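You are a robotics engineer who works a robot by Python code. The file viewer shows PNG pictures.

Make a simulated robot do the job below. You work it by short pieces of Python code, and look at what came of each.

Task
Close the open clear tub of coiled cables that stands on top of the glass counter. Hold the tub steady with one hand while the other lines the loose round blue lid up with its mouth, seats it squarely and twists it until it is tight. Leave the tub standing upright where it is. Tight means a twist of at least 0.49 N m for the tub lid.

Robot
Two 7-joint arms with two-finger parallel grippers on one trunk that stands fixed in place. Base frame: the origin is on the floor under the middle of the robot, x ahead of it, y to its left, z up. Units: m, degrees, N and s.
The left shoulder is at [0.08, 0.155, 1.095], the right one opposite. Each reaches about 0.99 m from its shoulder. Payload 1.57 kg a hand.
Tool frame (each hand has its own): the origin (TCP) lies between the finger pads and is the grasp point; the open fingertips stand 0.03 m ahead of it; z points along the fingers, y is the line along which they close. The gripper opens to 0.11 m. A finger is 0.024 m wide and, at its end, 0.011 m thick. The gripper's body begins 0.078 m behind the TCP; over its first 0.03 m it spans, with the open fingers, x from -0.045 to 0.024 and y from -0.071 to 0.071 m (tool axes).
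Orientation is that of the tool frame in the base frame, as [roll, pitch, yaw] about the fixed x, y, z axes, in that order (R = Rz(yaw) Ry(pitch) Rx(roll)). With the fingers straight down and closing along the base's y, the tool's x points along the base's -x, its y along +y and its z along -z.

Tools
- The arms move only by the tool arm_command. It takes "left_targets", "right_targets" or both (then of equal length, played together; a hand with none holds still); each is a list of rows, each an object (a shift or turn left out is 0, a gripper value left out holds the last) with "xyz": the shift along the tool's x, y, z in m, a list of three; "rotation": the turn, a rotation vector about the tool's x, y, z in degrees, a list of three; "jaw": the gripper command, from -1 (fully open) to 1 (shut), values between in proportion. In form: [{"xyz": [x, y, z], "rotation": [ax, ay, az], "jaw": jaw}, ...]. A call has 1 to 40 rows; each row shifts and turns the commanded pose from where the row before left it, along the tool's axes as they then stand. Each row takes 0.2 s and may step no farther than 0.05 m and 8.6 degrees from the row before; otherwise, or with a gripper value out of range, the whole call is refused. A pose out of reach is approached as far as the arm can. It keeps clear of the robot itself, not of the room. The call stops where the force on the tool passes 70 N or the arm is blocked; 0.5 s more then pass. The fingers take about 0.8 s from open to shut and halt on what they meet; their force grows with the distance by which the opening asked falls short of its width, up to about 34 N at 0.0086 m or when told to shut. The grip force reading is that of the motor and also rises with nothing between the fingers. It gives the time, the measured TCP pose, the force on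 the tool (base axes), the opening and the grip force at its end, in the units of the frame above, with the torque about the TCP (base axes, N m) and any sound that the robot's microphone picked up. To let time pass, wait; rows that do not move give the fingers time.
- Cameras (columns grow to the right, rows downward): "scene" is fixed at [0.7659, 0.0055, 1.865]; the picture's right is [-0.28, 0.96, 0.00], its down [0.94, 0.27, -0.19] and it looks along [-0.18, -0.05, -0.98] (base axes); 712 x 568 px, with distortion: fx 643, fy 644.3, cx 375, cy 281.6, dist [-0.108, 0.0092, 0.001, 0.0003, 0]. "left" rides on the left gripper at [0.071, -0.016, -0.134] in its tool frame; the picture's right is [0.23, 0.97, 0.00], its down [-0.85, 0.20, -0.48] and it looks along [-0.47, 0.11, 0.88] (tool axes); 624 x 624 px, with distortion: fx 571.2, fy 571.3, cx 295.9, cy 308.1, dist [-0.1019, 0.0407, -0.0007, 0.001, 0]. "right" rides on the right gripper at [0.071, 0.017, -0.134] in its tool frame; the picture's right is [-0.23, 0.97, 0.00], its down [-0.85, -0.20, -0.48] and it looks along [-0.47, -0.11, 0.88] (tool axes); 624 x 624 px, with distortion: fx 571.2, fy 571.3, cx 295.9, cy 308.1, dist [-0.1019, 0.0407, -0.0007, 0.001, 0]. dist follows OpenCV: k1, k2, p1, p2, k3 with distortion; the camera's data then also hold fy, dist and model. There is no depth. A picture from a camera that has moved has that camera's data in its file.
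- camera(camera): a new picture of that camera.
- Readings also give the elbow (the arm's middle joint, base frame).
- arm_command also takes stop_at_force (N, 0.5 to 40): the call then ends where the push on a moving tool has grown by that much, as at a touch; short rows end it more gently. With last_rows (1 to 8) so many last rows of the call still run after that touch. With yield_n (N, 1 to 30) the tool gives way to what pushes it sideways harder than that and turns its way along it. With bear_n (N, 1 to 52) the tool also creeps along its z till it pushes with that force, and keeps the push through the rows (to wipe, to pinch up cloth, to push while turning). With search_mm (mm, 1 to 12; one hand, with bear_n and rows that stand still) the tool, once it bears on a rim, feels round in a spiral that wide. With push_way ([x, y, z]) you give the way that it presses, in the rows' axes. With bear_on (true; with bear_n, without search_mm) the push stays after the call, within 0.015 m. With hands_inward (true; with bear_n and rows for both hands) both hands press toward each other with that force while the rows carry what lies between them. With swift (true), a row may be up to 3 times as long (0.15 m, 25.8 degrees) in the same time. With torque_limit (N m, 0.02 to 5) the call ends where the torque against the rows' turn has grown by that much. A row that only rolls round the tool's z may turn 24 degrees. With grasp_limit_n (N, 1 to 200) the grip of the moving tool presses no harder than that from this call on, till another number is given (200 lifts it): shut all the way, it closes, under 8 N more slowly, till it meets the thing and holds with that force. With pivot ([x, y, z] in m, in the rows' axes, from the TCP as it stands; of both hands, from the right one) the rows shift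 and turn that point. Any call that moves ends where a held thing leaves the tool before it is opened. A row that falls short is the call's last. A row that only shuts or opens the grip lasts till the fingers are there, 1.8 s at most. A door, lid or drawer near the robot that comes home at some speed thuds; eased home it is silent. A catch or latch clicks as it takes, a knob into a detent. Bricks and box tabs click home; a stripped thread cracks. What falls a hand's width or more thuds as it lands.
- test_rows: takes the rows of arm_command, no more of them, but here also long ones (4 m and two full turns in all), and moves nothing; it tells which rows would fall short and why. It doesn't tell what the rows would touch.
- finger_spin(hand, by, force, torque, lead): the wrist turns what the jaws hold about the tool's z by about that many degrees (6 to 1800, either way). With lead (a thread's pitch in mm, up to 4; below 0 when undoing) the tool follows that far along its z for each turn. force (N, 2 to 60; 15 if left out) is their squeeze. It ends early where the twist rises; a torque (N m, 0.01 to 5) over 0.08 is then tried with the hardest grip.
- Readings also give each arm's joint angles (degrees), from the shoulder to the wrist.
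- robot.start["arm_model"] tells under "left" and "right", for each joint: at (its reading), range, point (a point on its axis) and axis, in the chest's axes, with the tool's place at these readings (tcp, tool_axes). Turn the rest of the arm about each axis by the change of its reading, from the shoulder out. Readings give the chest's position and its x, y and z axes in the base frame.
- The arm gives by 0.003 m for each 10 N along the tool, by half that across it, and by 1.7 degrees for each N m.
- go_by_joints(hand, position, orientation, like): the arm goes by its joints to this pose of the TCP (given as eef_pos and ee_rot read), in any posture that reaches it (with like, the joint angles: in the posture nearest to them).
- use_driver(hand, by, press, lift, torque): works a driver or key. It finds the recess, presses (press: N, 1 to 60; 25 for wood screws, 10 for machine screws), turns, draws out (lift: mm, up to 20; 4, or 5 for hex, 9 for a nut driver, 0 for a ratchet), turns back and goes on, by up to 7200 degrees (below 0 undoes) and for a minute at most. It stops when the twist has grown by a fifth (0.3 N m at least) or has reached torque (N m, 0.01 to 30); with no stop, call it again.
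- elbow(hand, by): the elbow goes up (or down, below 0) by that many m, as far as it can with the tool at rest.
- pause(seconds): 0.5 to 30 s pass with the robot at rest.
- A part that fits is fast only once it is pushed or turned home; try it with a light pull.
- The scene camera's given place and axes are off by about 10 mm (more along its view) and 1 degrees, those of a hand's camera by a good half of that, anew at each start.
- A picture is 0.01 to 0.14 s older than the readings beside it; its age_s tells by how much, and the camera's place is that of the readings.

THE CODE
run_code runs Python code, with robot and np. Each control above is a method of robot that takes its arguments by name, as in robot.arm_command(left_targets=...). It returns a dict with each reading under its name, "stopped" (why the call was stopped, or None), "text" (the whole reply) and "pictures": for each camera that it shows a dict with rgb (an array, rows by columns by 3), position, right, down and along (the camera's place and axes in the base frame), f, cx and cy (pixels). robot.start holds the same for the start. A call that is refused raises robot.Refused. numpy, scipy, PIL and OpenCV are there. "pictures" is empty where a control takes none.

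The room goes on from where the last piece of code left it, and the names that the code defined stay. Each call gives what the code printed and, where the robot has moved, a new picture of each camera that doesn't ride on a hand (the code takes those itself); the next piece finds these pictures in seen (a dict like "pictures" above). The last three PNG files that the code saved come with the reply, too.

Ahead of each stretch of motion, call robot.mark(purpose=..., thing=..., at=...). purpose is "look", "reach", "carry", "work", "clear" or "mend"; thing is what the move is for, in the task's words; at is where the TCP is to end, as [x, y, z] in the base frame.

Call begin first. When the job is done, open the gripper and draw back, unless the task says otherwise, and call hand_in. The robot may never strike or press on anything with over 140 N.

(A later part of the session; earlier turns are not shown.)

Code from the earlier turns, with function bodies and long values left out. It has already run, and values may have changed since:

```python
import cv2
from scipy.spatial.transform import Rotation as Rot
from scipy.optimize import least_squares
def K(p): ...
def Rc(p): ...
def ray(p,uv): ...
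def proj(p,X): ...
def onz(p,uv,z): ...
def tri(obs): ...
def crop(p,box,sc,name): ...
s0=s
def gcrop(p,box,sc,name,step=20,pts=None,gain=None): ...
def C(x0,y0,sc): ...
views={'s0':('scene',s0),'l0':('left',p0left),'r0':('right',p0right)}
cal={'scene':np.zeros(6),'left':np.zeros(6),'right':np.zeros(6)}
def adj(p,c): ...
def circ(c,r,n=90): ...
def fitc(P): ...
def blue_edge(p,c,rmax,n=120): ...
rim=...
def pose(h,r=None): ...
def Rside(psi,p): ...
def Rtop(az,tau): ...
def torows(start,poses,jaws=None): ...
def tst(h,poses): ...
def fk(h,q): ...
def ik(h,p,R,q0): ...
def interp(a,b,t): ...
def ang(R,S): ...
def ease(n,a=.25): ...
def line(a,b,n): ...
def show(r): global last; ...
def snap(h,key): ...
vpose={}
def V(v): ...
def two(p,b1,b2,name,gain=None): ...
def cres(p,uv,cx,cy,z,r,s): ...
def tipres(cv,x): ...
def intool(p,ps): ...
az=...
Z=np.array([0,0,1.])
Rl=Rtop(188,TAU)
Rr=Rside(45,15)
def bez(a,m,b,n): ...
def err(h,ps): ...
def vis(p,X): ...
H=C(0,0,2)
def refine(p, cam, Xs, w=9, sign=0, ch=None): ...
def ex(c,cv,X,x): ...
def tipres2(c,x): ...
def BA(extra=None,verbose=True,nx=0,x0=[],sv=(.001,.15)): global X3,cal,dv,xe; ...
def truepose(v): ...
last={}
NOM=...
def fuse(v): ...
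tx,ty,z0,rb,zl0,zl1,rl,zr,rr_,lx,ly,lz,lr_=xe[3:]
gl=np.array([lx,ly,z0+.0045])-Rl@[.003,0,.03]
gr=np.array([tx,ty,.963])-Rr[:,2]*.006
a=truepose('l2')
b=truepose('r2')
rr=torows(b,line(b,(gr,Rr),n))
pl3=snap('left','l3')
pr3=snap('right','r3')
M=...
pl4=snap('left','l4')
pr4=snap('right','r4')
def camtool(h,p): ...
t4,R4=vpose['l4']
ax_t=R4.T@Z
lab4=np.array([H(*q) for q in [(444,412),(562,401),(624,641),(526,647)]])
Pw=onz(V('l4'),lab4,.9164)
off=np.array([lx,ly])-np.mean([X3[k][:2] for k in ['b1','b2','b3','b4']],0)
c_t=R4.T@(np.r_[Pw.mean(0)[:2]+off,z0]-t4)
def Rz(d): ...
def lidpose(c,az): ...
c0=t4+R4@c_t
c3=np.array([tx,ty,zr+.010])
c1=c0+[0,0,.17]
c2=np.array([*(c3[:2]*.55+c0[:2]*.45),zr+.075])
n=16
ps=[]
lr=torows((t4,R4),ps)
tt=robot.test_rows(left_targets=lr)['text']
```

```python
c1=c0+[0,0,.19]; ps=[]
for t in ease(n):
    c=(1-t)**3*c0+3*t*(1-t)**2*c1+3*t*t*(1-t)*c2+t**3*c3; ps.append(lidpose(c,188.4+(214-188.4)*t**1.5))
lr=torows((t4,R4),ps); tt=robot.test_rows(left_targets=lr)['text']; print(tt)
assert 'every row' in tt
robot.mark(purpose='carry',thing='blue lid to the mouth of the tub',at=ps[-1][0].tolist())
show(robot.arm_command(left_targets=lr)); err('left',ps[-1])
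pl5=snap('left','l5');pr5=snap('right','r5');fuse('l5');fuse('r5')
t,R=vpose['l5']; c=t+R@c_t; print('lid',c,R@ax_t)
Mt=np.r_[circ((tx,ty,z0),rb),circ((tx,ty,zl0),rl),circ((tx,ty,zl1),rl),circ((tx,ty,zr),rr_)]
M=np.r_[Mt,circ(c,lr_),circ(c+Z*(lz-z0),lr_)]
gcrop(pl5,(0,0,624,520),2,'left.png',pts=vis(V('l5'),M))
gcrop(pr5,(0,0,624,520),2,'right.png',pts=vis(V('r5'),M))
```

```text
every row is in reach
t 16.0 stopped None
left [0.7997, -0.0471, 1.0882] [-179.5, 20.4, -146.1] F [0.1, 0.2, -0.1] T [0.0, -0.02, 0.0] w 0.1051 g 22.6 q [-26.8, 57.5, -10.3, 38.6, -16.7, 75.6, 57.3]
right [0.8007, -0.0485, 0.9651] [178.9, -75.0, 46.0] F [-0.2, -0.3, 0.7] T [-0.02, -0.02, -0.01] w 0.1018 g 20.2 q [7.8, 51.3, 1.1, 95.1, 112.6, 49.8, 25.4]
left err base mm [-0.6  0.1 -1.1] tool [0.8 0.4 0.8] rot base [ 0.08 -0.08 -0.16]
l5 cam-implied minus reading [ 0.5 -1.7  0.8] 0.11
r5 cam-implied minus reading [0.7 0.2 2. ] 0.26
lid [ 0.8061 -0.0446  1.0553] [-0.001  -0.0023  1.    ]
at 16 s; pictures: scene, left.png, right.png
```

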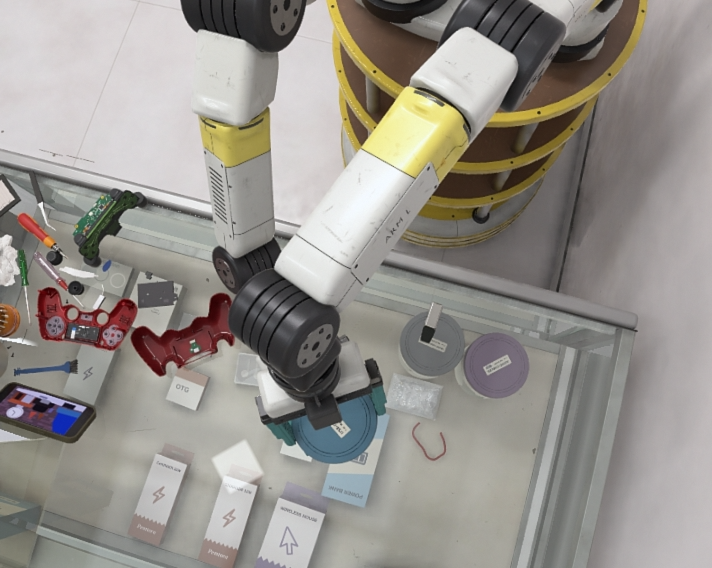

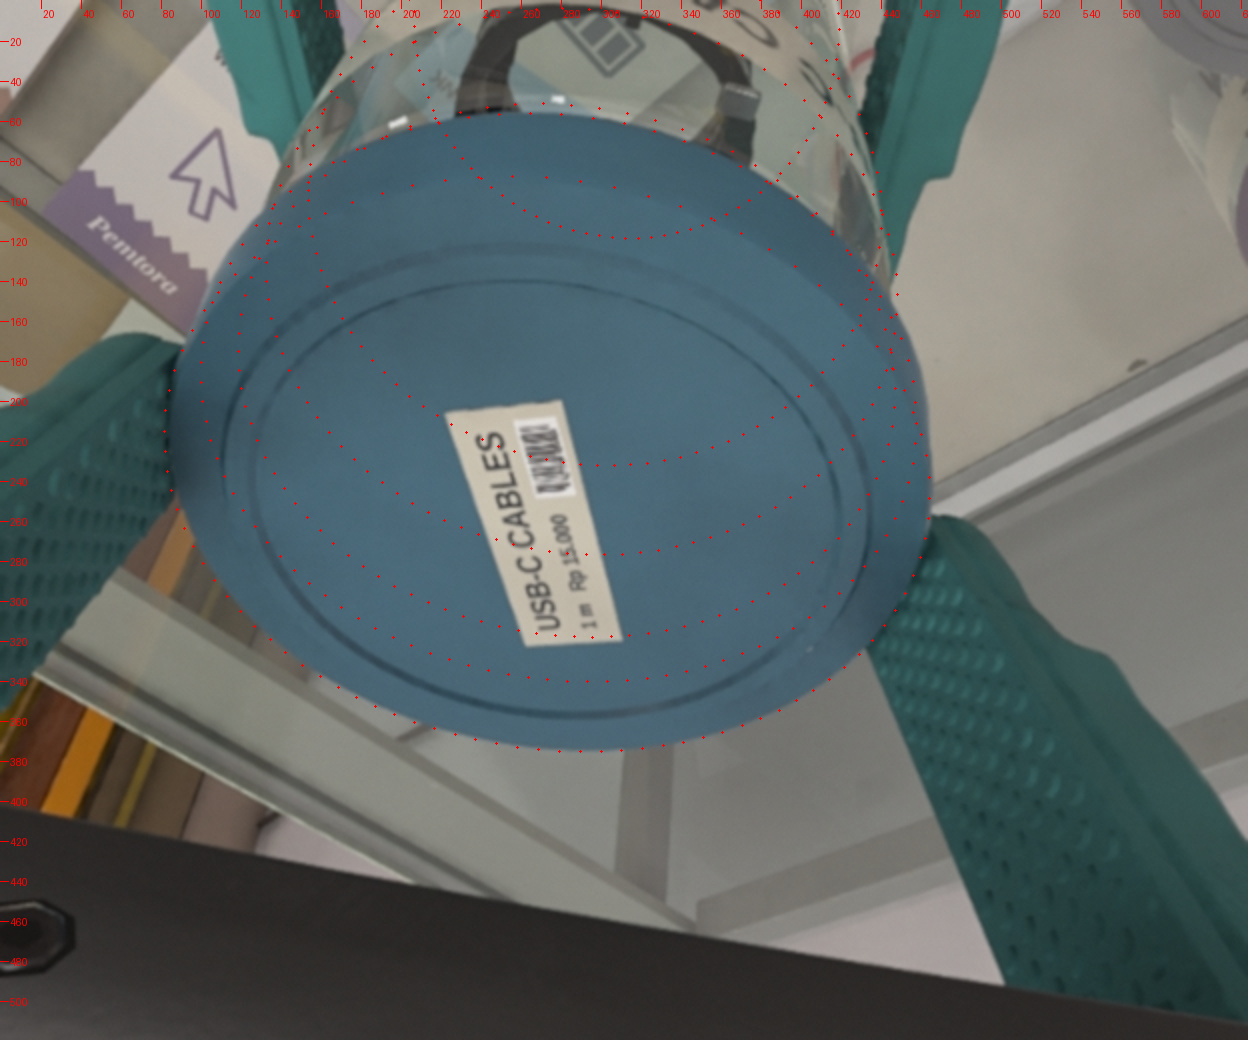

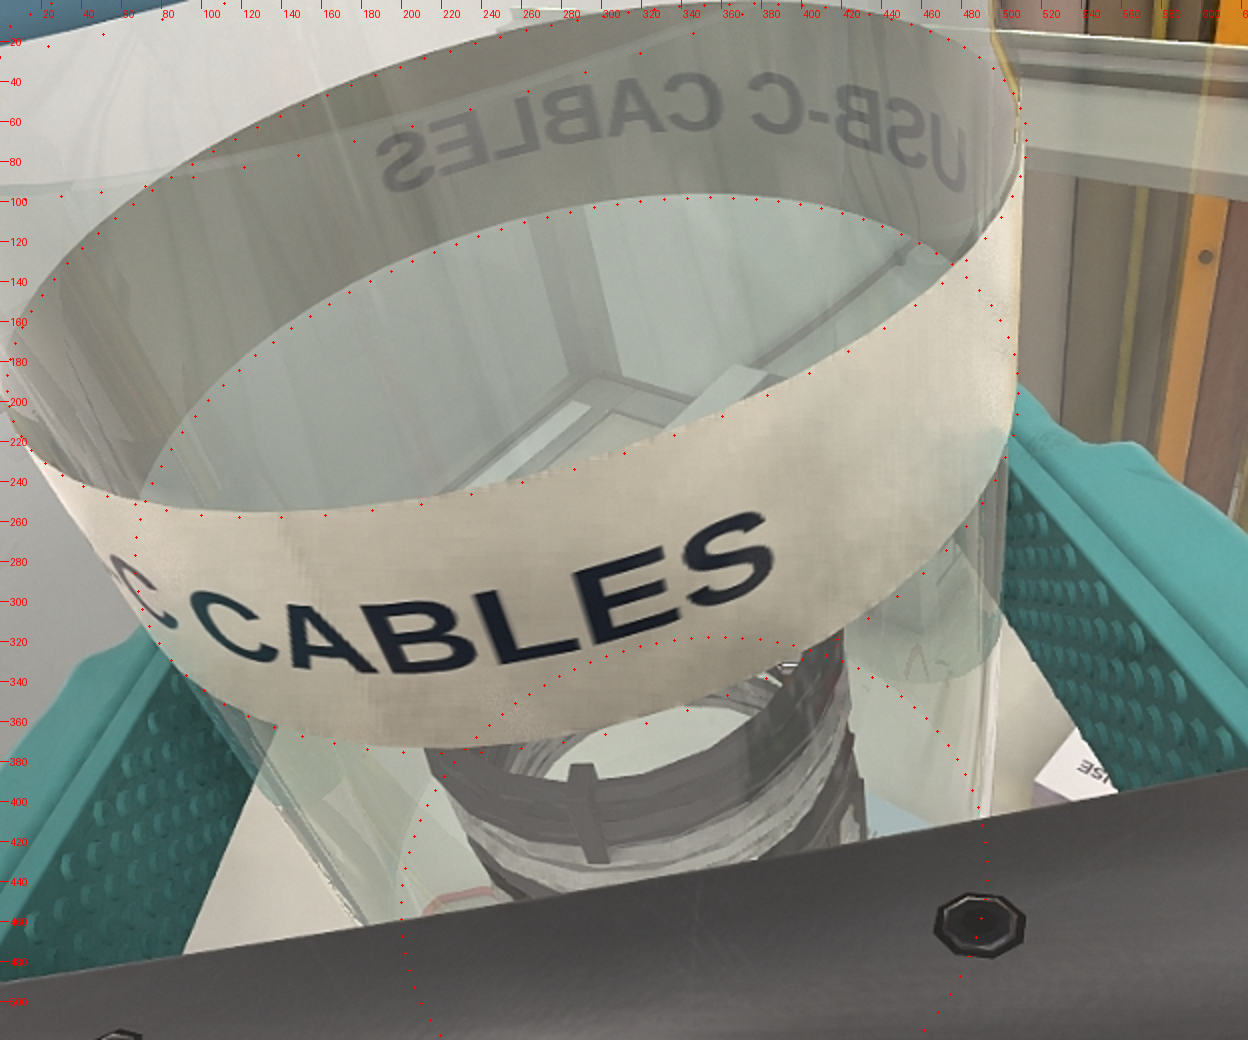

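```python
s5=seen['scene']; S=V('s0')
gcrop(s5,(275,370,395,480),8,'a.png',pts=proj(S,circ(c+Z*(lz-z0),lr_)))
gcrop(pl5,(110,0,470,170),4,'left.png',pts=vis(V('l5'),np.r_[circ((tx,ty,zl1),rl),circ((tx,ty,zl0),rl),circ((tx,ty,zr),rr_),[X3['arrow'],X3['bat']]]),gain=1.8)
cc=circ(c+Z*(lz-z0),lr_,120); e=refine(s5,S,cc,w=3); k=e[:,1]>425; k&=(e[:,0]>300)
print('lid',fitc(onz(S,e[k],c[2]+lz-z0)))
e=refine(s0,S,circ((lx,ly,lz),lr_,120),w=3); print('lid on counter',fitc(onz(S,e,lz)),lx,ly)
print('tub',fitc(onz(S,rim,zl1)),tx,ty)
```

```text
lid (array([ 0.8061, -0.0416,  0.0527]), np.float64(0.0003208933173838182))
lid on counter (array([0.7522, 0.119 , 0.053 ]), np.float64(0.0004892759812945181)) 0.7512367554043221 0.11925069039769837
tub (array([ 0.806 , -0.0439,  0.0521]), np.float64(0.0001390771842669976)) 0.8063922216052304 -0.0438620742090236
at 16 s; pictures: a.png, left.png
```

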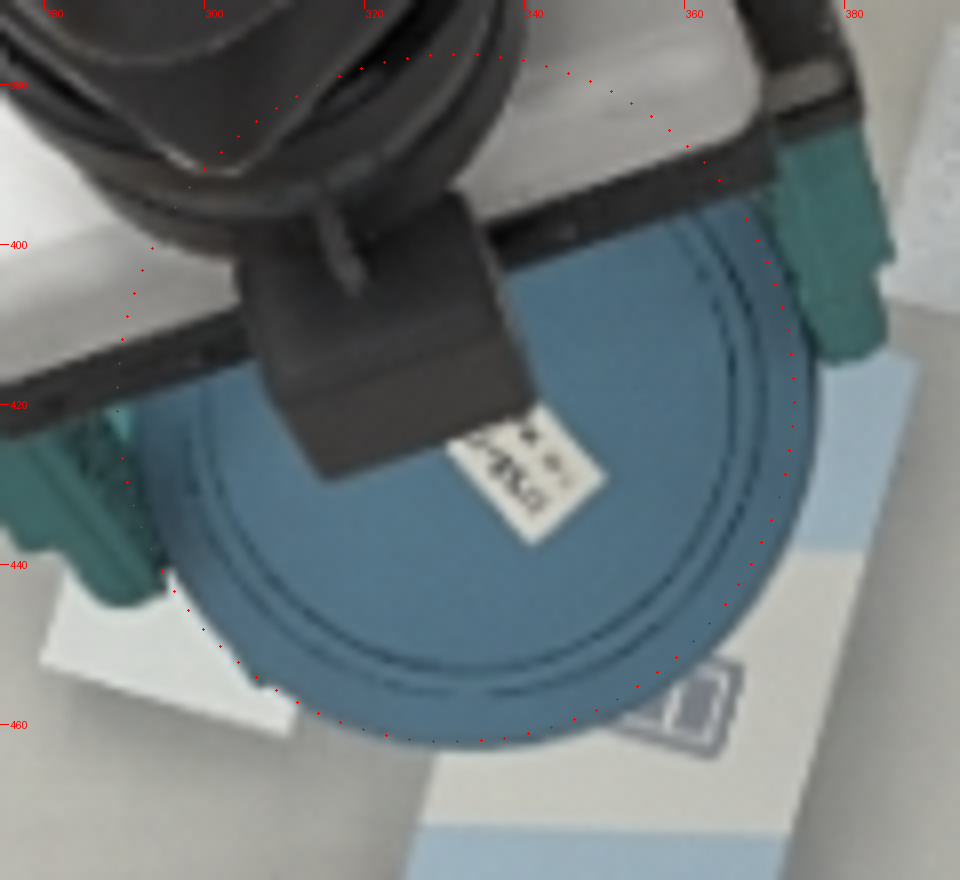

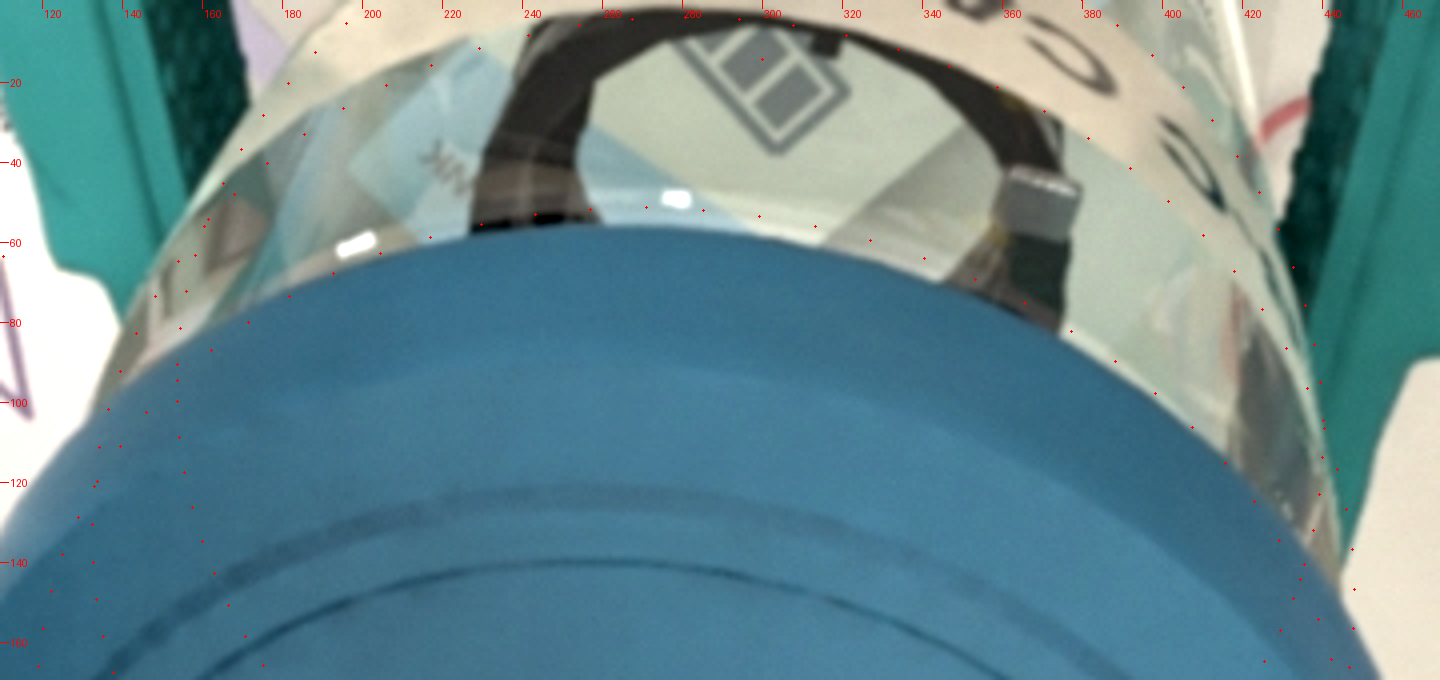

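```python
J=C(110,0,4)
lb=[J(*q) for q in [(230,175),(310,113),(400,66),(480,36),(1000,81),(1080,126),(1160,186),(1225,250)]]
oo=least_squares(lambda x:cres(V('l5'),lb,x[0],x[1],zl0,rl,.0005),[tx,ty]); print('tub by left cam',oo.x,oo.fun.round(1),'lid-tub',c[:2]-oo.x)
d=-(np.array([.0004,.0026])+(c[:2]-oo.x))/2; print('corr',d)
assert np.linalg.norm(d)<.004
t,R=vpose['l5']; dd=np.r_[d,0]
ps=[(t+dd*.6-Z*.002,R),(t+dd-Z*.005,R)]+[(t+dd-Z*(.005+.002*i),R) for i in range(1,11)]
robot.mark(purpose='carry',thing='seat the blue lid on the tub',at=(t+dd-Z*.018).tolist())
show(robot.arm_command(left_targets=torows((t,R),ps),stop_at_force=4)); print(last['text'][:300])
pl6=snap('left','l6');pr6=snap('right','r6');fuse('l6');fuse('r6')
t,R=vpose['l6']; c=t+R@c_t; print('lid',c,R@ax_t)
```

```text
tub by left cam [ 0.8133 -0.0407] [ 3.8  1.  -1.3 -2.4 -2.3 -0.9  1.1  3.5] lid-tub [-0.0072 -0.0039]
corr [0.0034 0.0006]
t 17.8 stopped stopped in row 7 (left hand): the force on the tool changed by as much as was asked; the commanded pose now lies on the row's line, as far along as the tool got
left [0.803, -0.047, 1.0792] [-179.6, 20.3, -146.1] F [0.3, -0.2, -0.2] T [0.03, 0.0, -0.02] w 0.1051 g 22.8 q [-26.5, 58.4, -10.3, 38.4, -16.6, 74.9, 57.3]
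right [0.8008, -0.0484, 0.9651] [179.0, -74.8, 45.9] F [-0.1, 0.1, 1.0] T [-0.05, 0.0, 0.0] w 0.1018 g 20.7 q [7.8, 51.3, 1.1, 95.1, 112.6, 49.8, 25.4]
time_s: 17.8
left_eef_pos: [0.803, -0.047, 1.0792]
left_ee_rot: [-179.6, 20.3, -146.1]
left_ft_force: [0.3, -0.2, -0.2]
left_ft_torque: [0.03, 0.0, -0.02]
left_gripper_width: 0.1051
left_grasp_force: 22.8
left_joint angles: [-26.5, 58.4, -10.3, 38.4, -16.6, 74.9, 57.3]
left_elbow: [0.3992, 0.0338, 1
l6 cam-implied minus reading [ 0.9  0.1 -1.5] 0.06
r6 cam-implied minus reading [0.6 0.1 2. ] 0.1
lid [ 0.8095 -0.0436  1.0451] [ 0.0008 -0.0013  1.    ]
at 18 s; pictures: scene, left.png, right.png
```

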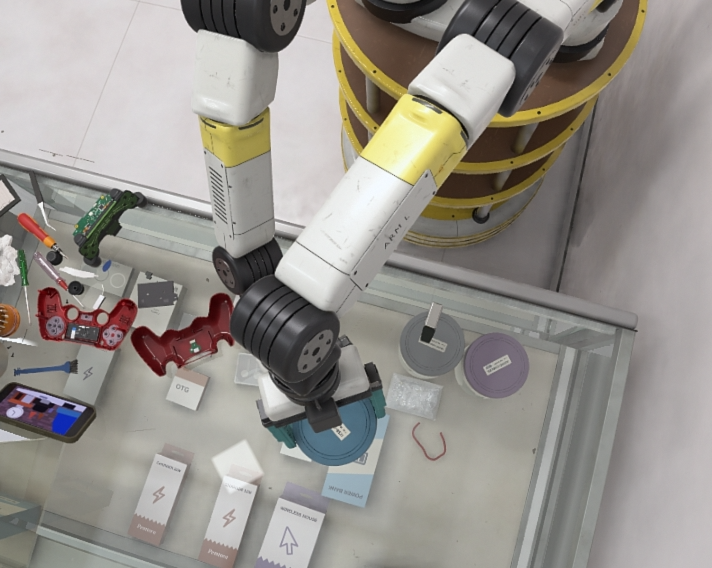

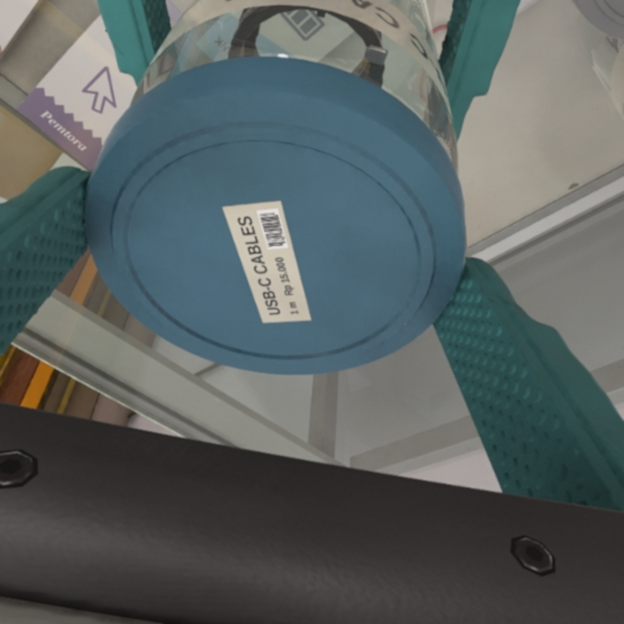

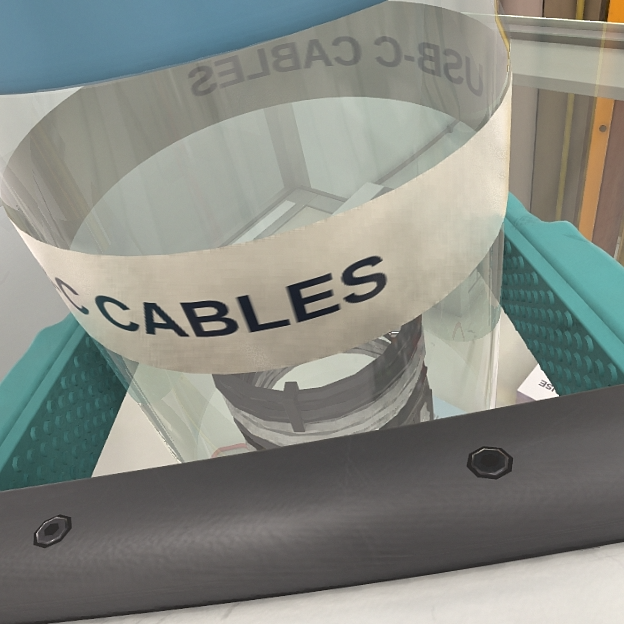

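```python
t5,R5=vpose['l5']; c5=t5+R5@c_t
oo=least_squares(lambda x:cres(V('l5'),lb,x[0],x[1],zl1,rl,.0005),[tx,ty]); print('l5 with top edge: lid-tub',c5[:2]-oo.x,oo.fun.round(1))
s6=seen['scene']
cc=circ(c+Z*(lz-z0)+[0,.002,0],lr_,120); e=refine(s6,S,cc,w=3); k=(e[:,1]>425)&(e[:,0]>300)
print('lid scene',fitc(onz(S,e[k],zr+lz-z0)))
cc=circ((tx-.001,ty-.002,zl1),rl,180); cam=V('l6'); uv=proj(cam,cc); e=refine(pl6,cam,cc,w=6); k=(uv[:,1]<55)&(uv[:,1]>6)
gcrop(pl6,(110,0,470,170),4,'left.png',pts=uv[uv[:,1]<170],gain=1.8)
gcrop(s6,(275,370,395,480),8,'a.png',pts=proj(S,circ((tx,ty,zr+lz-z0),lr_+.0005)))
gcrop(pr6,(0,0,420,130),3,'right.png',gain=1.5)
```

```text
l5 with top edge: lid-tub [-0.0001  0.0002] [ 0.5  0.1 -0.3 -0.3 -0.2 -0.1  0.1  0.4]
lid scene (array([ 0.8091, -0.0413,  0.053 ]), np.float64(0.0001518264998955886))
at 18 s; pictures: left.png, a.png, right.png
```

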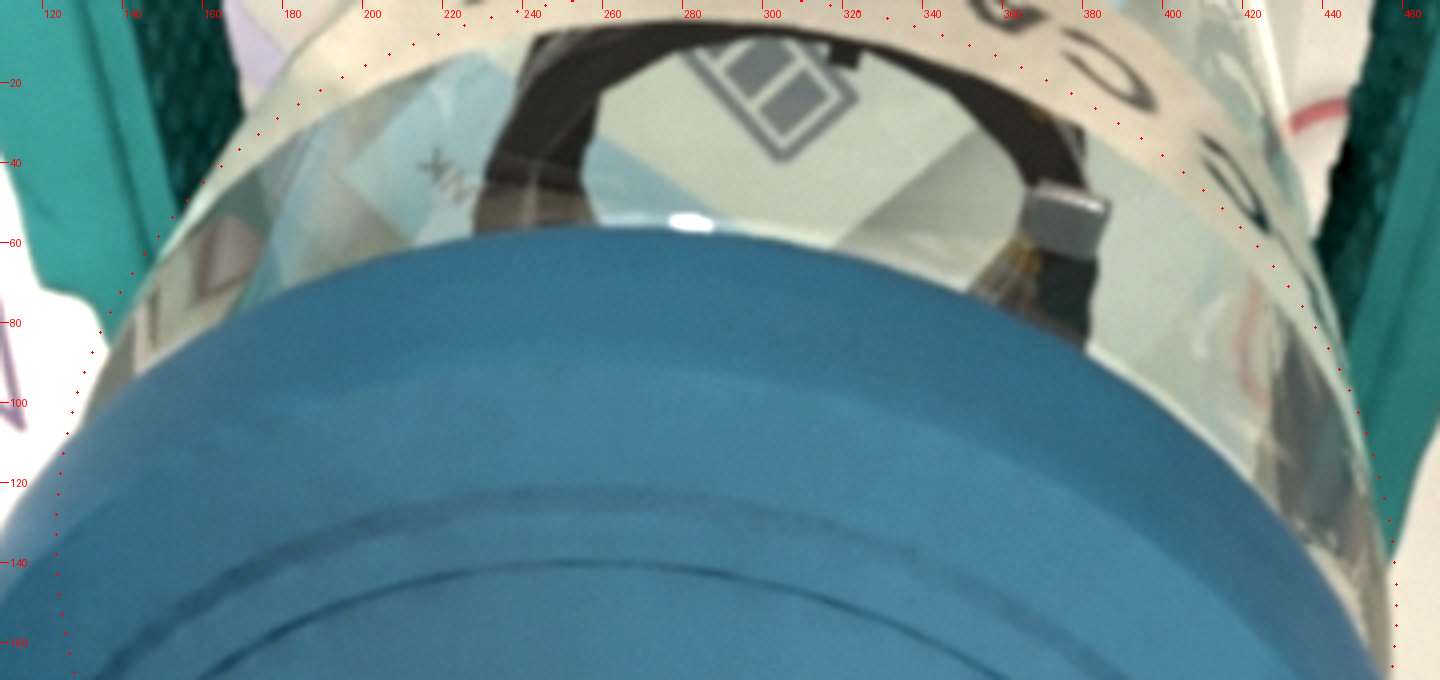

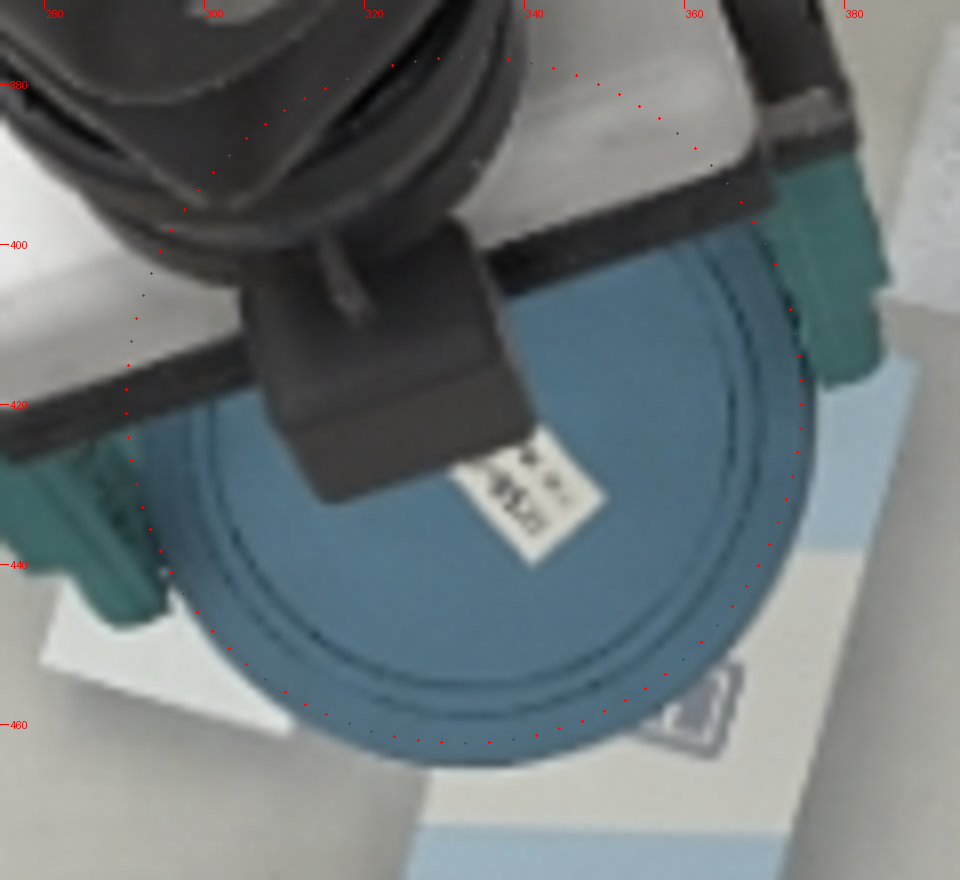

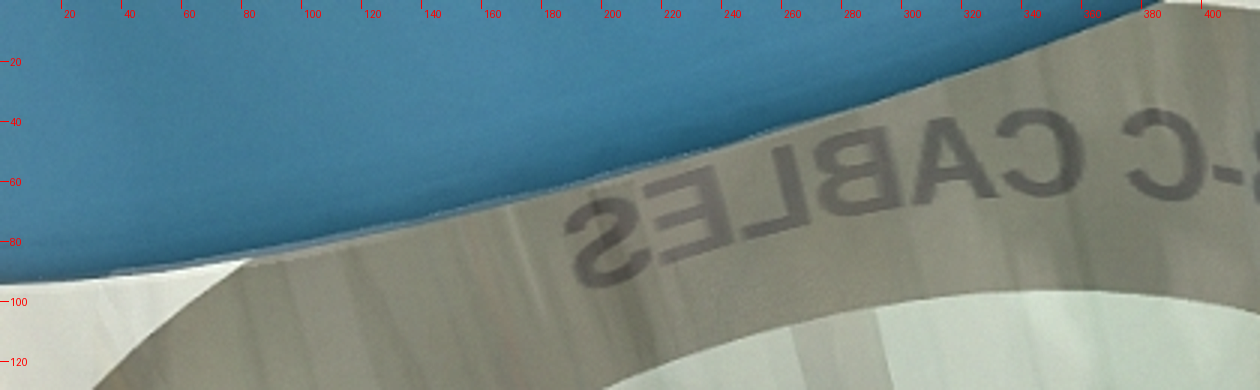

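```python
t,R=vpose['l6']; dd=np.array([-.0030,-.0019,0])
ps=[(t+dd*.7+Z*.0006,R),(t+dd+Z*.0003,R)]+[(t+dd-Z*(.0015*i),R) for i in range(1,11)]
robot.mark(purpose='carry',thing='seat the blue lid on the tub',at=(t+dd-Z*.009).tolist())
show(robot.arm_command(left_targets=torows((t,R),ps),stop_at_force=5))
pl7=snap('left','l7');pr7=snap('right','r7');fuse('l7');fuse('r7')
t,R=vpose['l7']; c=t+R@c_t; print('lid',c,R@ax_t)
```

```text
t 20.4 stopped stopped in row 11 (left hand): the force on the tool changed by as much as was asked; the commanded pose now lies on the row's line, as far along as the tool got
left [0.8, -0.0488, 1.0712] [-179.7, 20.3, -146.1] F [-0.6, 0.8, 0.4] T [0.04, 0.02, 0.04] w 0.1051 g 22.9 q [-26.9, 57.7, -10.5, 41.2, -16.8, 73.1, 58.1]
right [0.801, -0.0485, 0.9652] [179.5, -74.9, 45.6] F [0.5, -0.8, 0.3] T [0.04, 0.0, 0.0] w 0.1018 g 20.3 q [7.8, 51.3, 1.1, 95.0, 112.5, 49.9, 25.6]
l7 cam-implied minus reading [0.5 0.2 0.4] 0.04
r7 cam-implied minus reading [ 1.  -0.3  1.2] 0.18
lid [ 0.8063 -0.0453  1.0381] [ 0.002  -0.0028  1.    ]
at 20 s; pictures: scene, left.png, right.png
```

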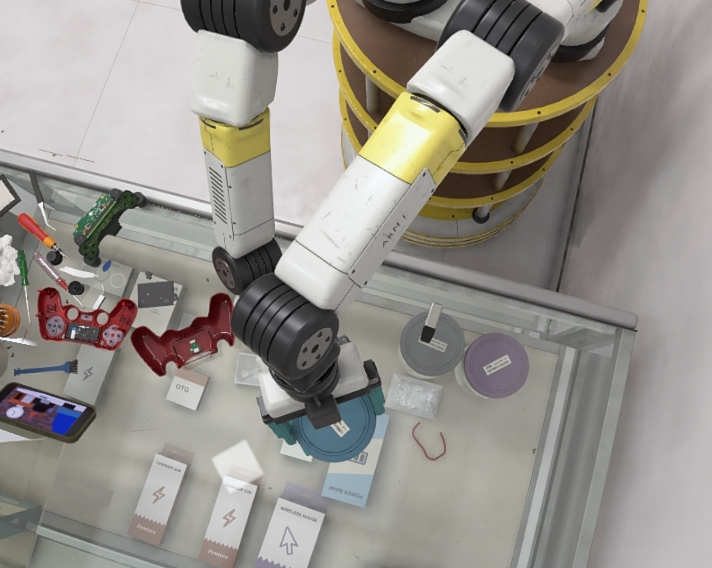

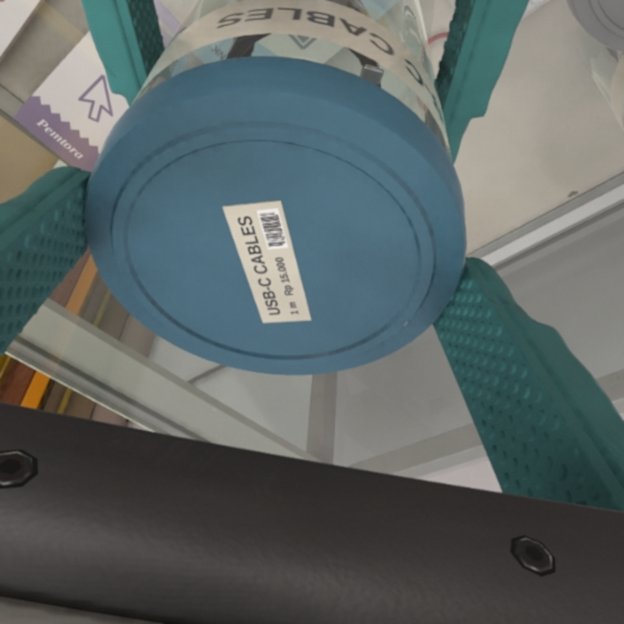

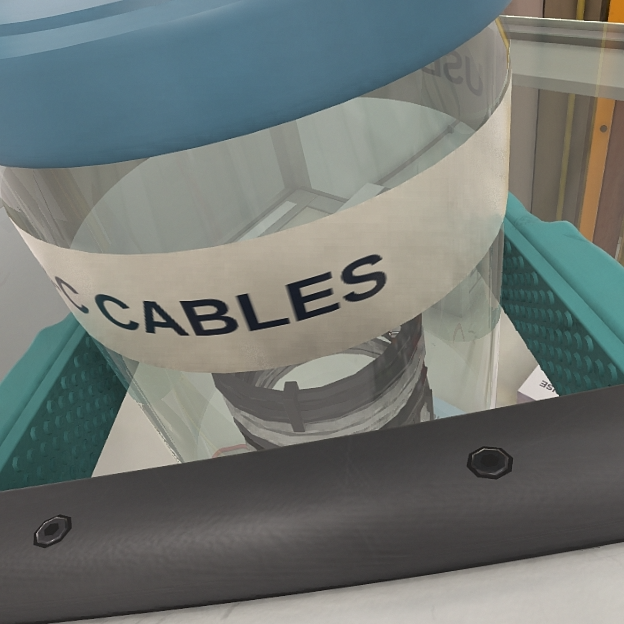

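```python
def lidedge(p):
    a=p['rgb'].astype(float); bl=(a[...,2]-a[...,0])/(a.sum(2)+1); out=[]
    for u in [30,120,230,340,440]:
        k=np.where(bl[:240,u-2:u+3].mean(1)>.1)[0]; out.append(int(k[-1]) if len(k) else -1)
    return out
print(lidedge(pr7))
axv=vpose['l7'][1].T@Z; axv=(axv+ax_t)/2; axv/=np.linalg.norm(axv)
piv=c_t+axv*.008; piv[1]=-.0001
def twist(steps,**kw):
    rows=[{'rotation':(-axv*s).tolist()} for s in steps]
    return robot.arm_command(left_targets=rows,pivot=piv.tolist(),**kw)
def state(key):
    global t,R,c,az
    a=snap('left','l'+key);b=snap('right','r'+key);fuse('l'+key);fuse('r'+key)
    t,R=vpose['l'+key]; c=t+R@c_t; az=188.4+np.degrees(Rot.from_matrix(R@R4.T).as_rotvec()[2])
    print('lid by hand',c,R@ax_t,'az',round(az,1),'edge',lidedge(b)); print([l for l in last['text'].split('\n') if not l.startswith(('left_','right_','chest','time'))])
steps=[3,6]+[7]*12+[6,3]
print(robot.test_rows(left_targets=[{'rotation':(-axv*s).tolist()} for s in steps])['text'])
robot.mark(purpose='work',thing='twist the blue lid clockwise on the tub',at=lidpose(c,112)[0].tolist())
show(twist(steps,bear_n=6,push_way=(-axv).tolist(),torque_limit=.65)); state('8')
```

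```text
[166, 161, 137, 102, 55]
every row is in reach
t 24.0 stopped None
left [0.8033, -0.0371, 1.0697] [-179.6, 20.1, 112.4] F [-2.8, 2.3, 5.1] T [-0.02, 0.02, 0.1] w 0.1051 g 23.1 q [-4.8, 59.4, 23.9, 36.3, -13.5, 76.8, -50.6]
right [0.8011, -0.0483, 0.9652] [179.6, -74.6, 45.1] F [2.5, -1.9, 0.3] T [0.01, 0.12, -0.15] w 0.1018 g 20.0 q [7.7, 51.1, 1.0, 95.1, 112.7, 49.4, 25.7]
l8 cam-implied minus reading [ 0.3 -1.1 -0.1] 0.1
r8 cam-implied minus reading [ 1.1 -1.2  1.6] 0.15
lid by hand [ 0.8055 -0.0442  1.0363] [-0.0001 -0.0032  1.    ] az 112.4 edge [158, 175, 153, 118, 70]
["left joints allow a turn about the tool's z of: [130.0, -230.0]"]
at 24 s; pictures: scene, left.png, right.png
```

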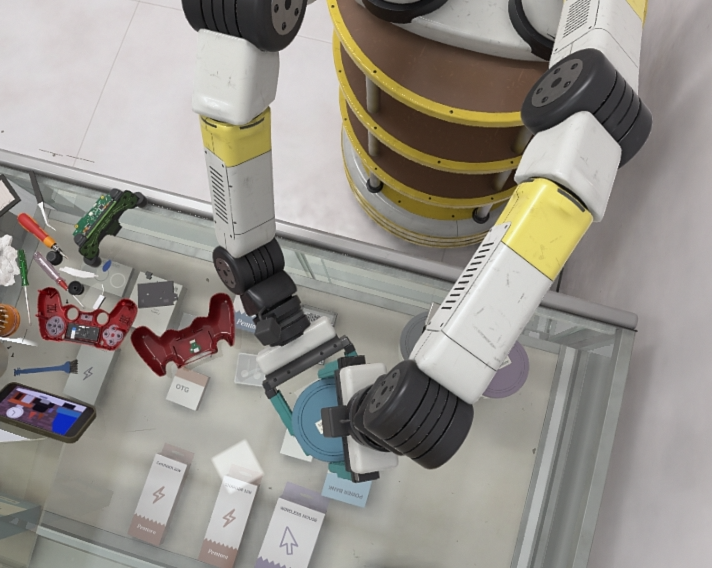

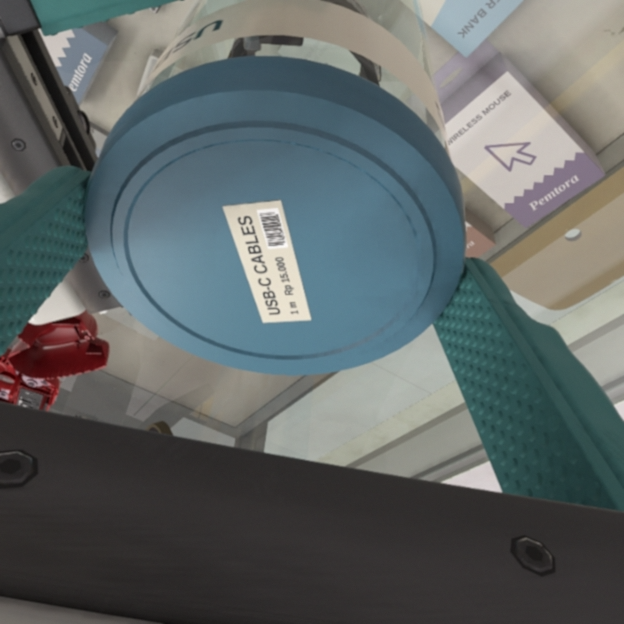

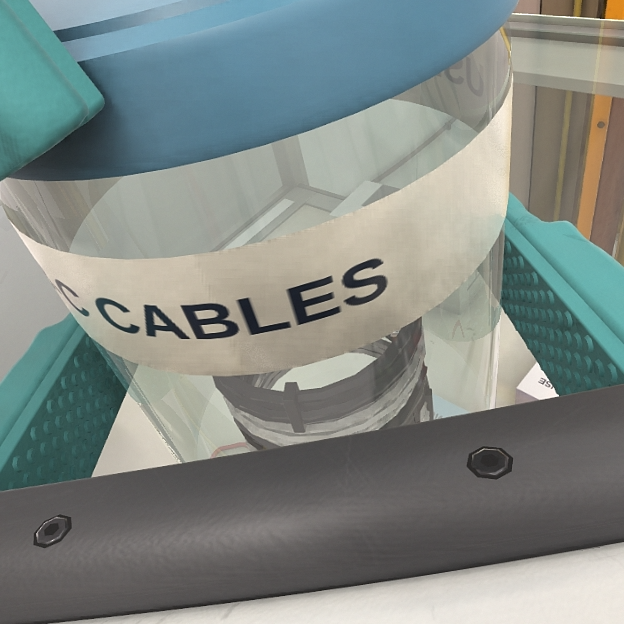

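```python
def regrip(total=102,lift=.001):
    st_=np.array([4]+[8.3]*11+[5,1.7]); st_*=total/st_.sum()
    rows=[{'jaw':-1}]+[{'rotation':(axv*s).tolist()} for s in st_]
    rows[1]['xyz']=(axv*lift).tolist()
    return robot.arm_command(left_targets=rows,pivot=piv.tolist())
robot.mark(purpose='reach',thing='blue lid, new grip for the next twist',at=lidpose(c,214)[0].tolist())
show(regrip()); state('9')
```

```text
t 27.7 stopped None
left [0.8006, -0.0512, 1.0681] [-179.7, 20.4, -146.0] F [0.9, -0.5, 0.3] T [-0.01, 0.0, 0.01] w 0.1101 g 0.0 q [-27.6, 57.9, -12.0, 41.4, -15.7, 72.7, 58.1]
right [0.8007, -0.0484, 0.9651] [179.2, -74.8, 46.0] F [-0.1, 0.4, 1.2] T [-0.09, 0.05, -0.01] w 0.1018 g 20.6 q [7.7, 51.2, 1.1, 95.1, 112.5, 49.7, 25.6]
l9 cam-implied minus reading [-0.3  1.1 -0.2] 0.11
r9 cam-implied minus reading [0.6 0.7 1. ] 0.23
lid by hand [ 0.8066 -0.0472  1.0347] [ 0.     -0.0047  1.    ] az 214.0 edge [177, 173, 151, 116, 68]
["left joints allow a turn about the tool's z of: [240.0, -120.0]"]
at 28 s; pictures: scene, left.png, right.png
```

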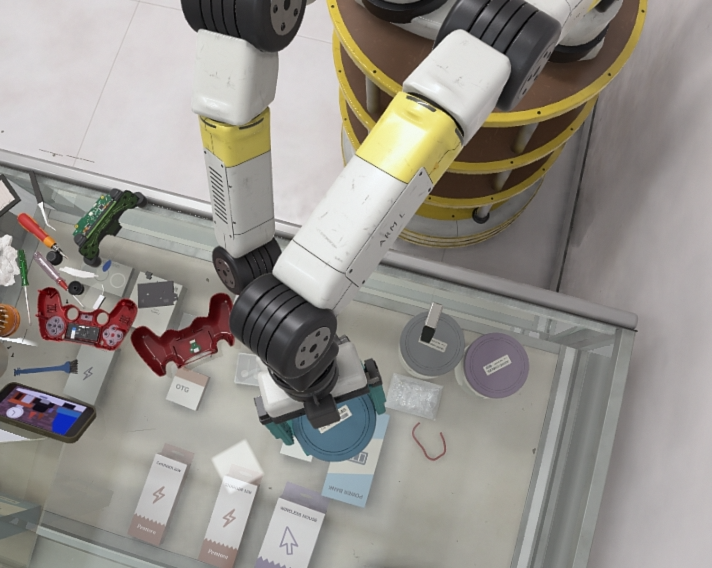

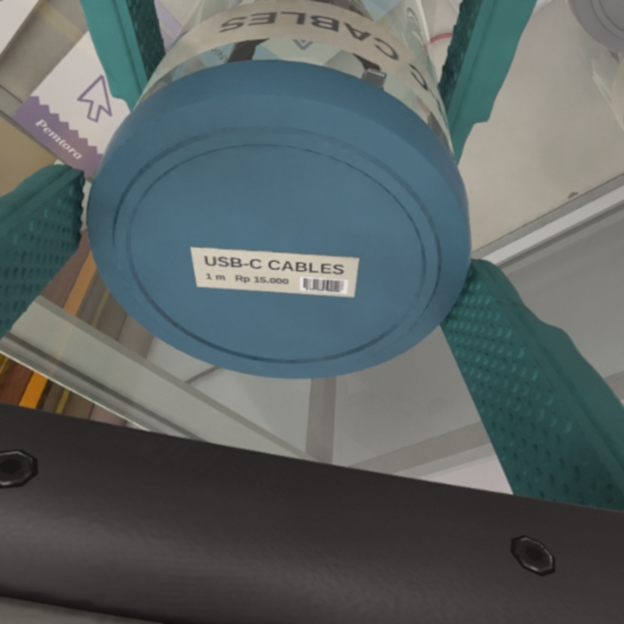

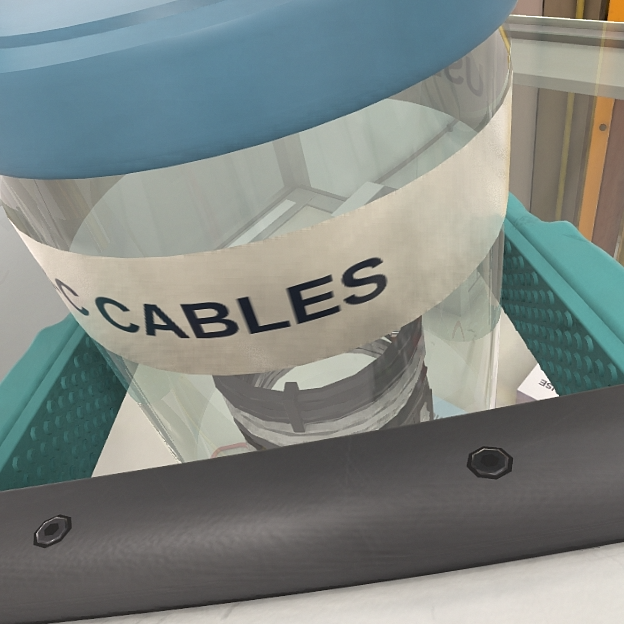

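```python
def lid_in_tool(p):
    cam=camtool('left',p); e1=np.cross([0,1,0],axv); e1/=np.linalg.norm(e1); e2=np.cross(axv,e1)
    a=p['rgb'].astype(float); m=((a[...,0]>a[...,2])&(a[...,0]>140)).astype(np.uint8); mm=np.zeros_like(m); cv2.ellipse(mm,(270,262),(125,90),10,0,360,1,-1)
    cs,_=cv2.findContours(m*mm,cv2.RETR_EXTERNAL,cv2.CHAIN_APPROX_NONE); uv=cv2.convexHull(max(cs,key=cv2.contourArea)).reshape(-1,2).astype(float)
    d=ray(cam,uv); o=cam['position']; top=c_t+axv*.016; P=o+d*(((top-o)@axv)/(d@axv))[:,None]
    (x,y),(w,h),an=cv2.minAreaRect((np.c_[(P-top)@e1,(P-top)@e2]*1000).astype(np.float32))
    if w<h: w,h,an=h,w,an+90
    return (x*e1+y*e2)/1000,w,an%180
for k in ['l4','l7','l8','l9']: print(k,lid_in_tool(views[k][1]))
ref=lid_in_tool(views['l7'][1])[0]
dy=(lid_in_tool(views['l9'][1])[0]-ref)[1]; print(dy); assert abs(dy)<.0025
robot.mark(purpose='work',thing='twist the blue lid clockwise on the tub',at=lidpose(c,112)[0].tolist())
show(robot.arm_command(left_targets=[{'xyz':(np.array([0,dy,0])+axv*.0007).tolist()},{'jaw':1}]))
show(twist(steps,bear_n=4,push_way=(-axv).tolist(),torque_limit=.65)); state('10')
```

```text
l4 (array([-0.0002,  0.0002,  0.0001]), 44.57075881958008, 23.65001678466797)
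l7 (array([-0.0002,  0.0002,  0.0001]), 44.668819427490234, 23.6758975982666)
l8 (array([-0.0001,  0.0002,  0.    ]), 44.62504959106445, 23.555509567260742)
l9 (array([-0.0014,  0.0015,  0.0005]), 45.207984924316406, 102.12775897979736)
0.0012722666660760754
t 28.6 stopped None
left [0.7996, -0.0469, 1.0698] [-179.8, 20.4, -146.1] F [-0.9, -1.9, 0.4] T [-0.02, -0.02, 0.02] w 0.1062 g 22.4 q [-27.5, 57.7, -12.0, 41.7, -15.7, 72.5, 57.9]
right [0.8006, -0.0481, 0.9651] [179.1, -74.7, 46.1] F [0.1, 1.5, -0.6] T [-0.09, 0.07, 0.01] w 0.1018 g 20.6 q [7.7, 51.2, 1.1, 95.1, 112.5, 49.7, 25.6]
t 32.2 stopped None
left [0.8032, -0.0363, 1.0664] [-179.7, 20.3, 112.1] F [-0.3, -0.2, 3.2] T [0.03, 0.01, 0.14] w 0.1062 g 23.0 q [-4.7, 58.9, 23.0, 37.7, -12.5, 75.7, -51.2]
right [0.8014, -0.0493, 0.9662] [179.0, -74.6, 45.8] F [0.0, 1.5, 0.4] T [0.01, 0.02, -0.07] w 0.1018 g 20.9 q [7.7, 51.1, 1.1, 95.2, 112.7, 49.6, 25.5]
l10 cam-implied minus reading [ 0.6 -0.4  1.4] 0.1
r10 cam-implied minus reading [-0.3  0.1  0.3] 0.09
lid by hand [ 0.8056 -0.0431  1.0338] [-0.0041 -0.0007  1.    ] az 112.1 edge [182, 181, 160, 125, 77]
["left joints allow a turn about the tool's z of: [130.0, -230.0]"]
at 32 s; pictures: scene, left.png, right.png
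```

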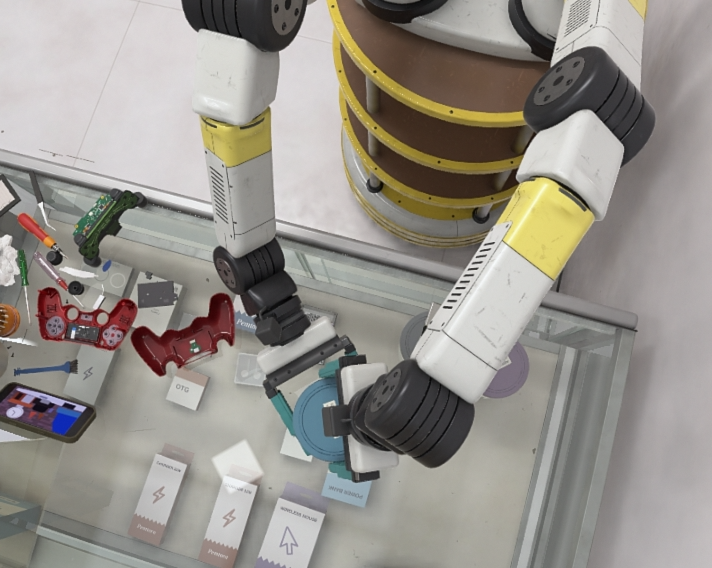

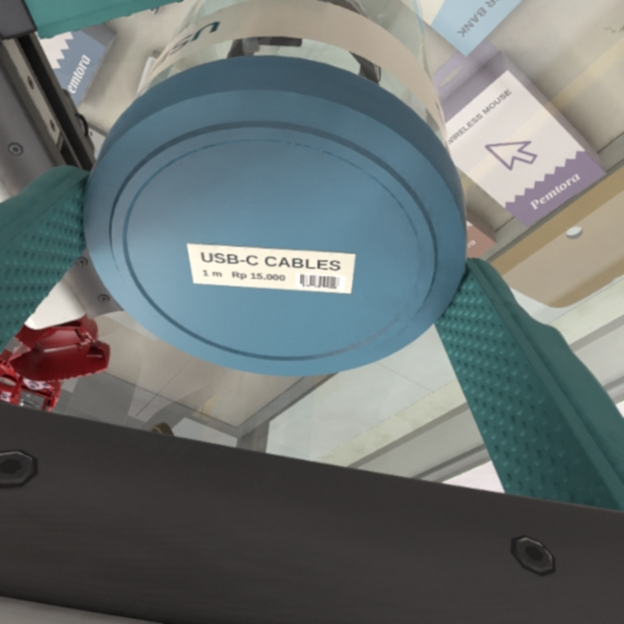

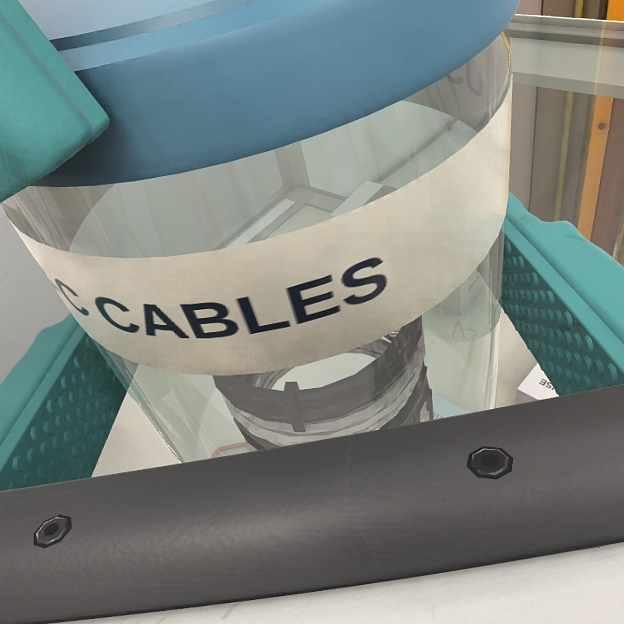

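```python
robot.mark(purpose='reach',thing='blue lid, new grip for the next twist',at=lidpose(c,214)[0].tolist())
show(regrip(lift=.0015)); state('11')
o_=lid_in_tool(views['l11'][1]); print(o_); dy=(o_[0]-ref)[1]; assert np.linalg.norm(o_[0]-ref)<.003
robot.mark(purpose='work',thing='twist the blue lid clockwise until tight',at=lidpose(c,112)[0].tolist())
row={'jaw':1}
if abs(dy)>.0008: row['xyz']=[0,dy*.7,0]
show(robot.arm_command(left_targets=[row],grasp_limit_n=13))
show(twist([2]+[4]*25,bear_n=4,push_way=(-axv).tolist(),torque_limit=.6)); state('12'); print(lid_in_tool(views['l12'][1]))
```

```text
t 35.6 stopped None
left [0.8, -0.0474, 1.0667] [-179.7, 20.3, -146.0] F [-0.4, 0.4, -0.3] T [-0.02, 0.0, 0.04] w 0.11 g 0.2 q [-27.8, 57.8, -13.1, 41.8, -14.4, 72.4, 57.6]
right [0.8013, -0.0494, 0.9648] [179.1, -74.8, 46.0] F [0.5, 1.2, 0.6] T [0.01, -0.05, -0.01] w 0.1018 g 20.1 q [7.8, 51.2, 1.1, 95.1, 112.6, 49.8, 25.5]
l11 cam-implied minus reading [-0.3 -1.5 -0.4] 0.15
r11 cam-implied minus reading [-0.6  0.7  2.3] 0.28
lid by hand [ 0.8059 -0.0447  1.0332] [ 0.0031 -0.0032  1.    ] az 214.0 edge [181, 179, 158, 122, 75]
["left joints allow a turn about the tool's z of: [240.0, -120.0]"]
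(array([-0.0009, -0.0003,  0.0003]), 45.41093826293945, 0.7631561756134033)
t 36.5 stopped None
left [0.7986, -0.0477, 1.0677] [-179.6, 20.5, -146.4] F [1.0, -2.3, 2.4] T [-0.06, 0.0, 0.03] w 0.1052 g 11.3 q [-28.0, 57.2, -13.2, 43.1, -14.7, 71.4, 57.5]
right [0.801, -0.0489, 0.9649] [178.6, -74.8, 46.3] F [-1.1, 1.4, -0.6] T [-0.09, -0.08, 0.0] w 0.1018 g 20.8 q [7.7, 51.2, 1.1, 95.1, 112.6, 49.8, 25.3]
t 40.6 stopped stopped in row 16 (left hand): the torque grew by the amount asked; the commanded pose is now the measured one
left [0.7986, -0.0409, 1.0664] [-179.6, 20.5, 157.8] F [0.0, 0.5, 0.5] T [0.0, -0.03, -0.28] w 0.1052 g 10.8 q [-13.7, 48.3, 6.6, 57.8, -13.5, 56.6, -0.8]
right [0.8016, -0.0486, 0.9652] [179.0, -74.9, 45.4] F [-0.4, 0.8, 0.8] T [-0.01, 0.07, 0.28] w 0.1018 g 20.4 q [7.7, 51.1, 1.2, 95.5, 113.5, 49.5, 24.9]
l12 cam-implied minus reading [-0.3  0.3 -0.4] 0.11
r12 cam-implied minus reading [0.4 1.5 2.2] 0.11
lid by hand [ 0.8048 -0.044   1.0329] [-0.0049 -0.0006  1.    ] az 157.8 edge [185, 184, 163, 154, 90]
["left joints allow a turn about the tool's z of: [190.0, -200.0]", 'stopped in row 16 (left hand): the torque grew by the amount asked; the commanded pose is now the measured one']
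(array([-0.0013,  0.0003,  0.0005]), 45.03688049316406, 1.1581388711929321)
at 41 s; pictures: scene, left.png, right.png
```

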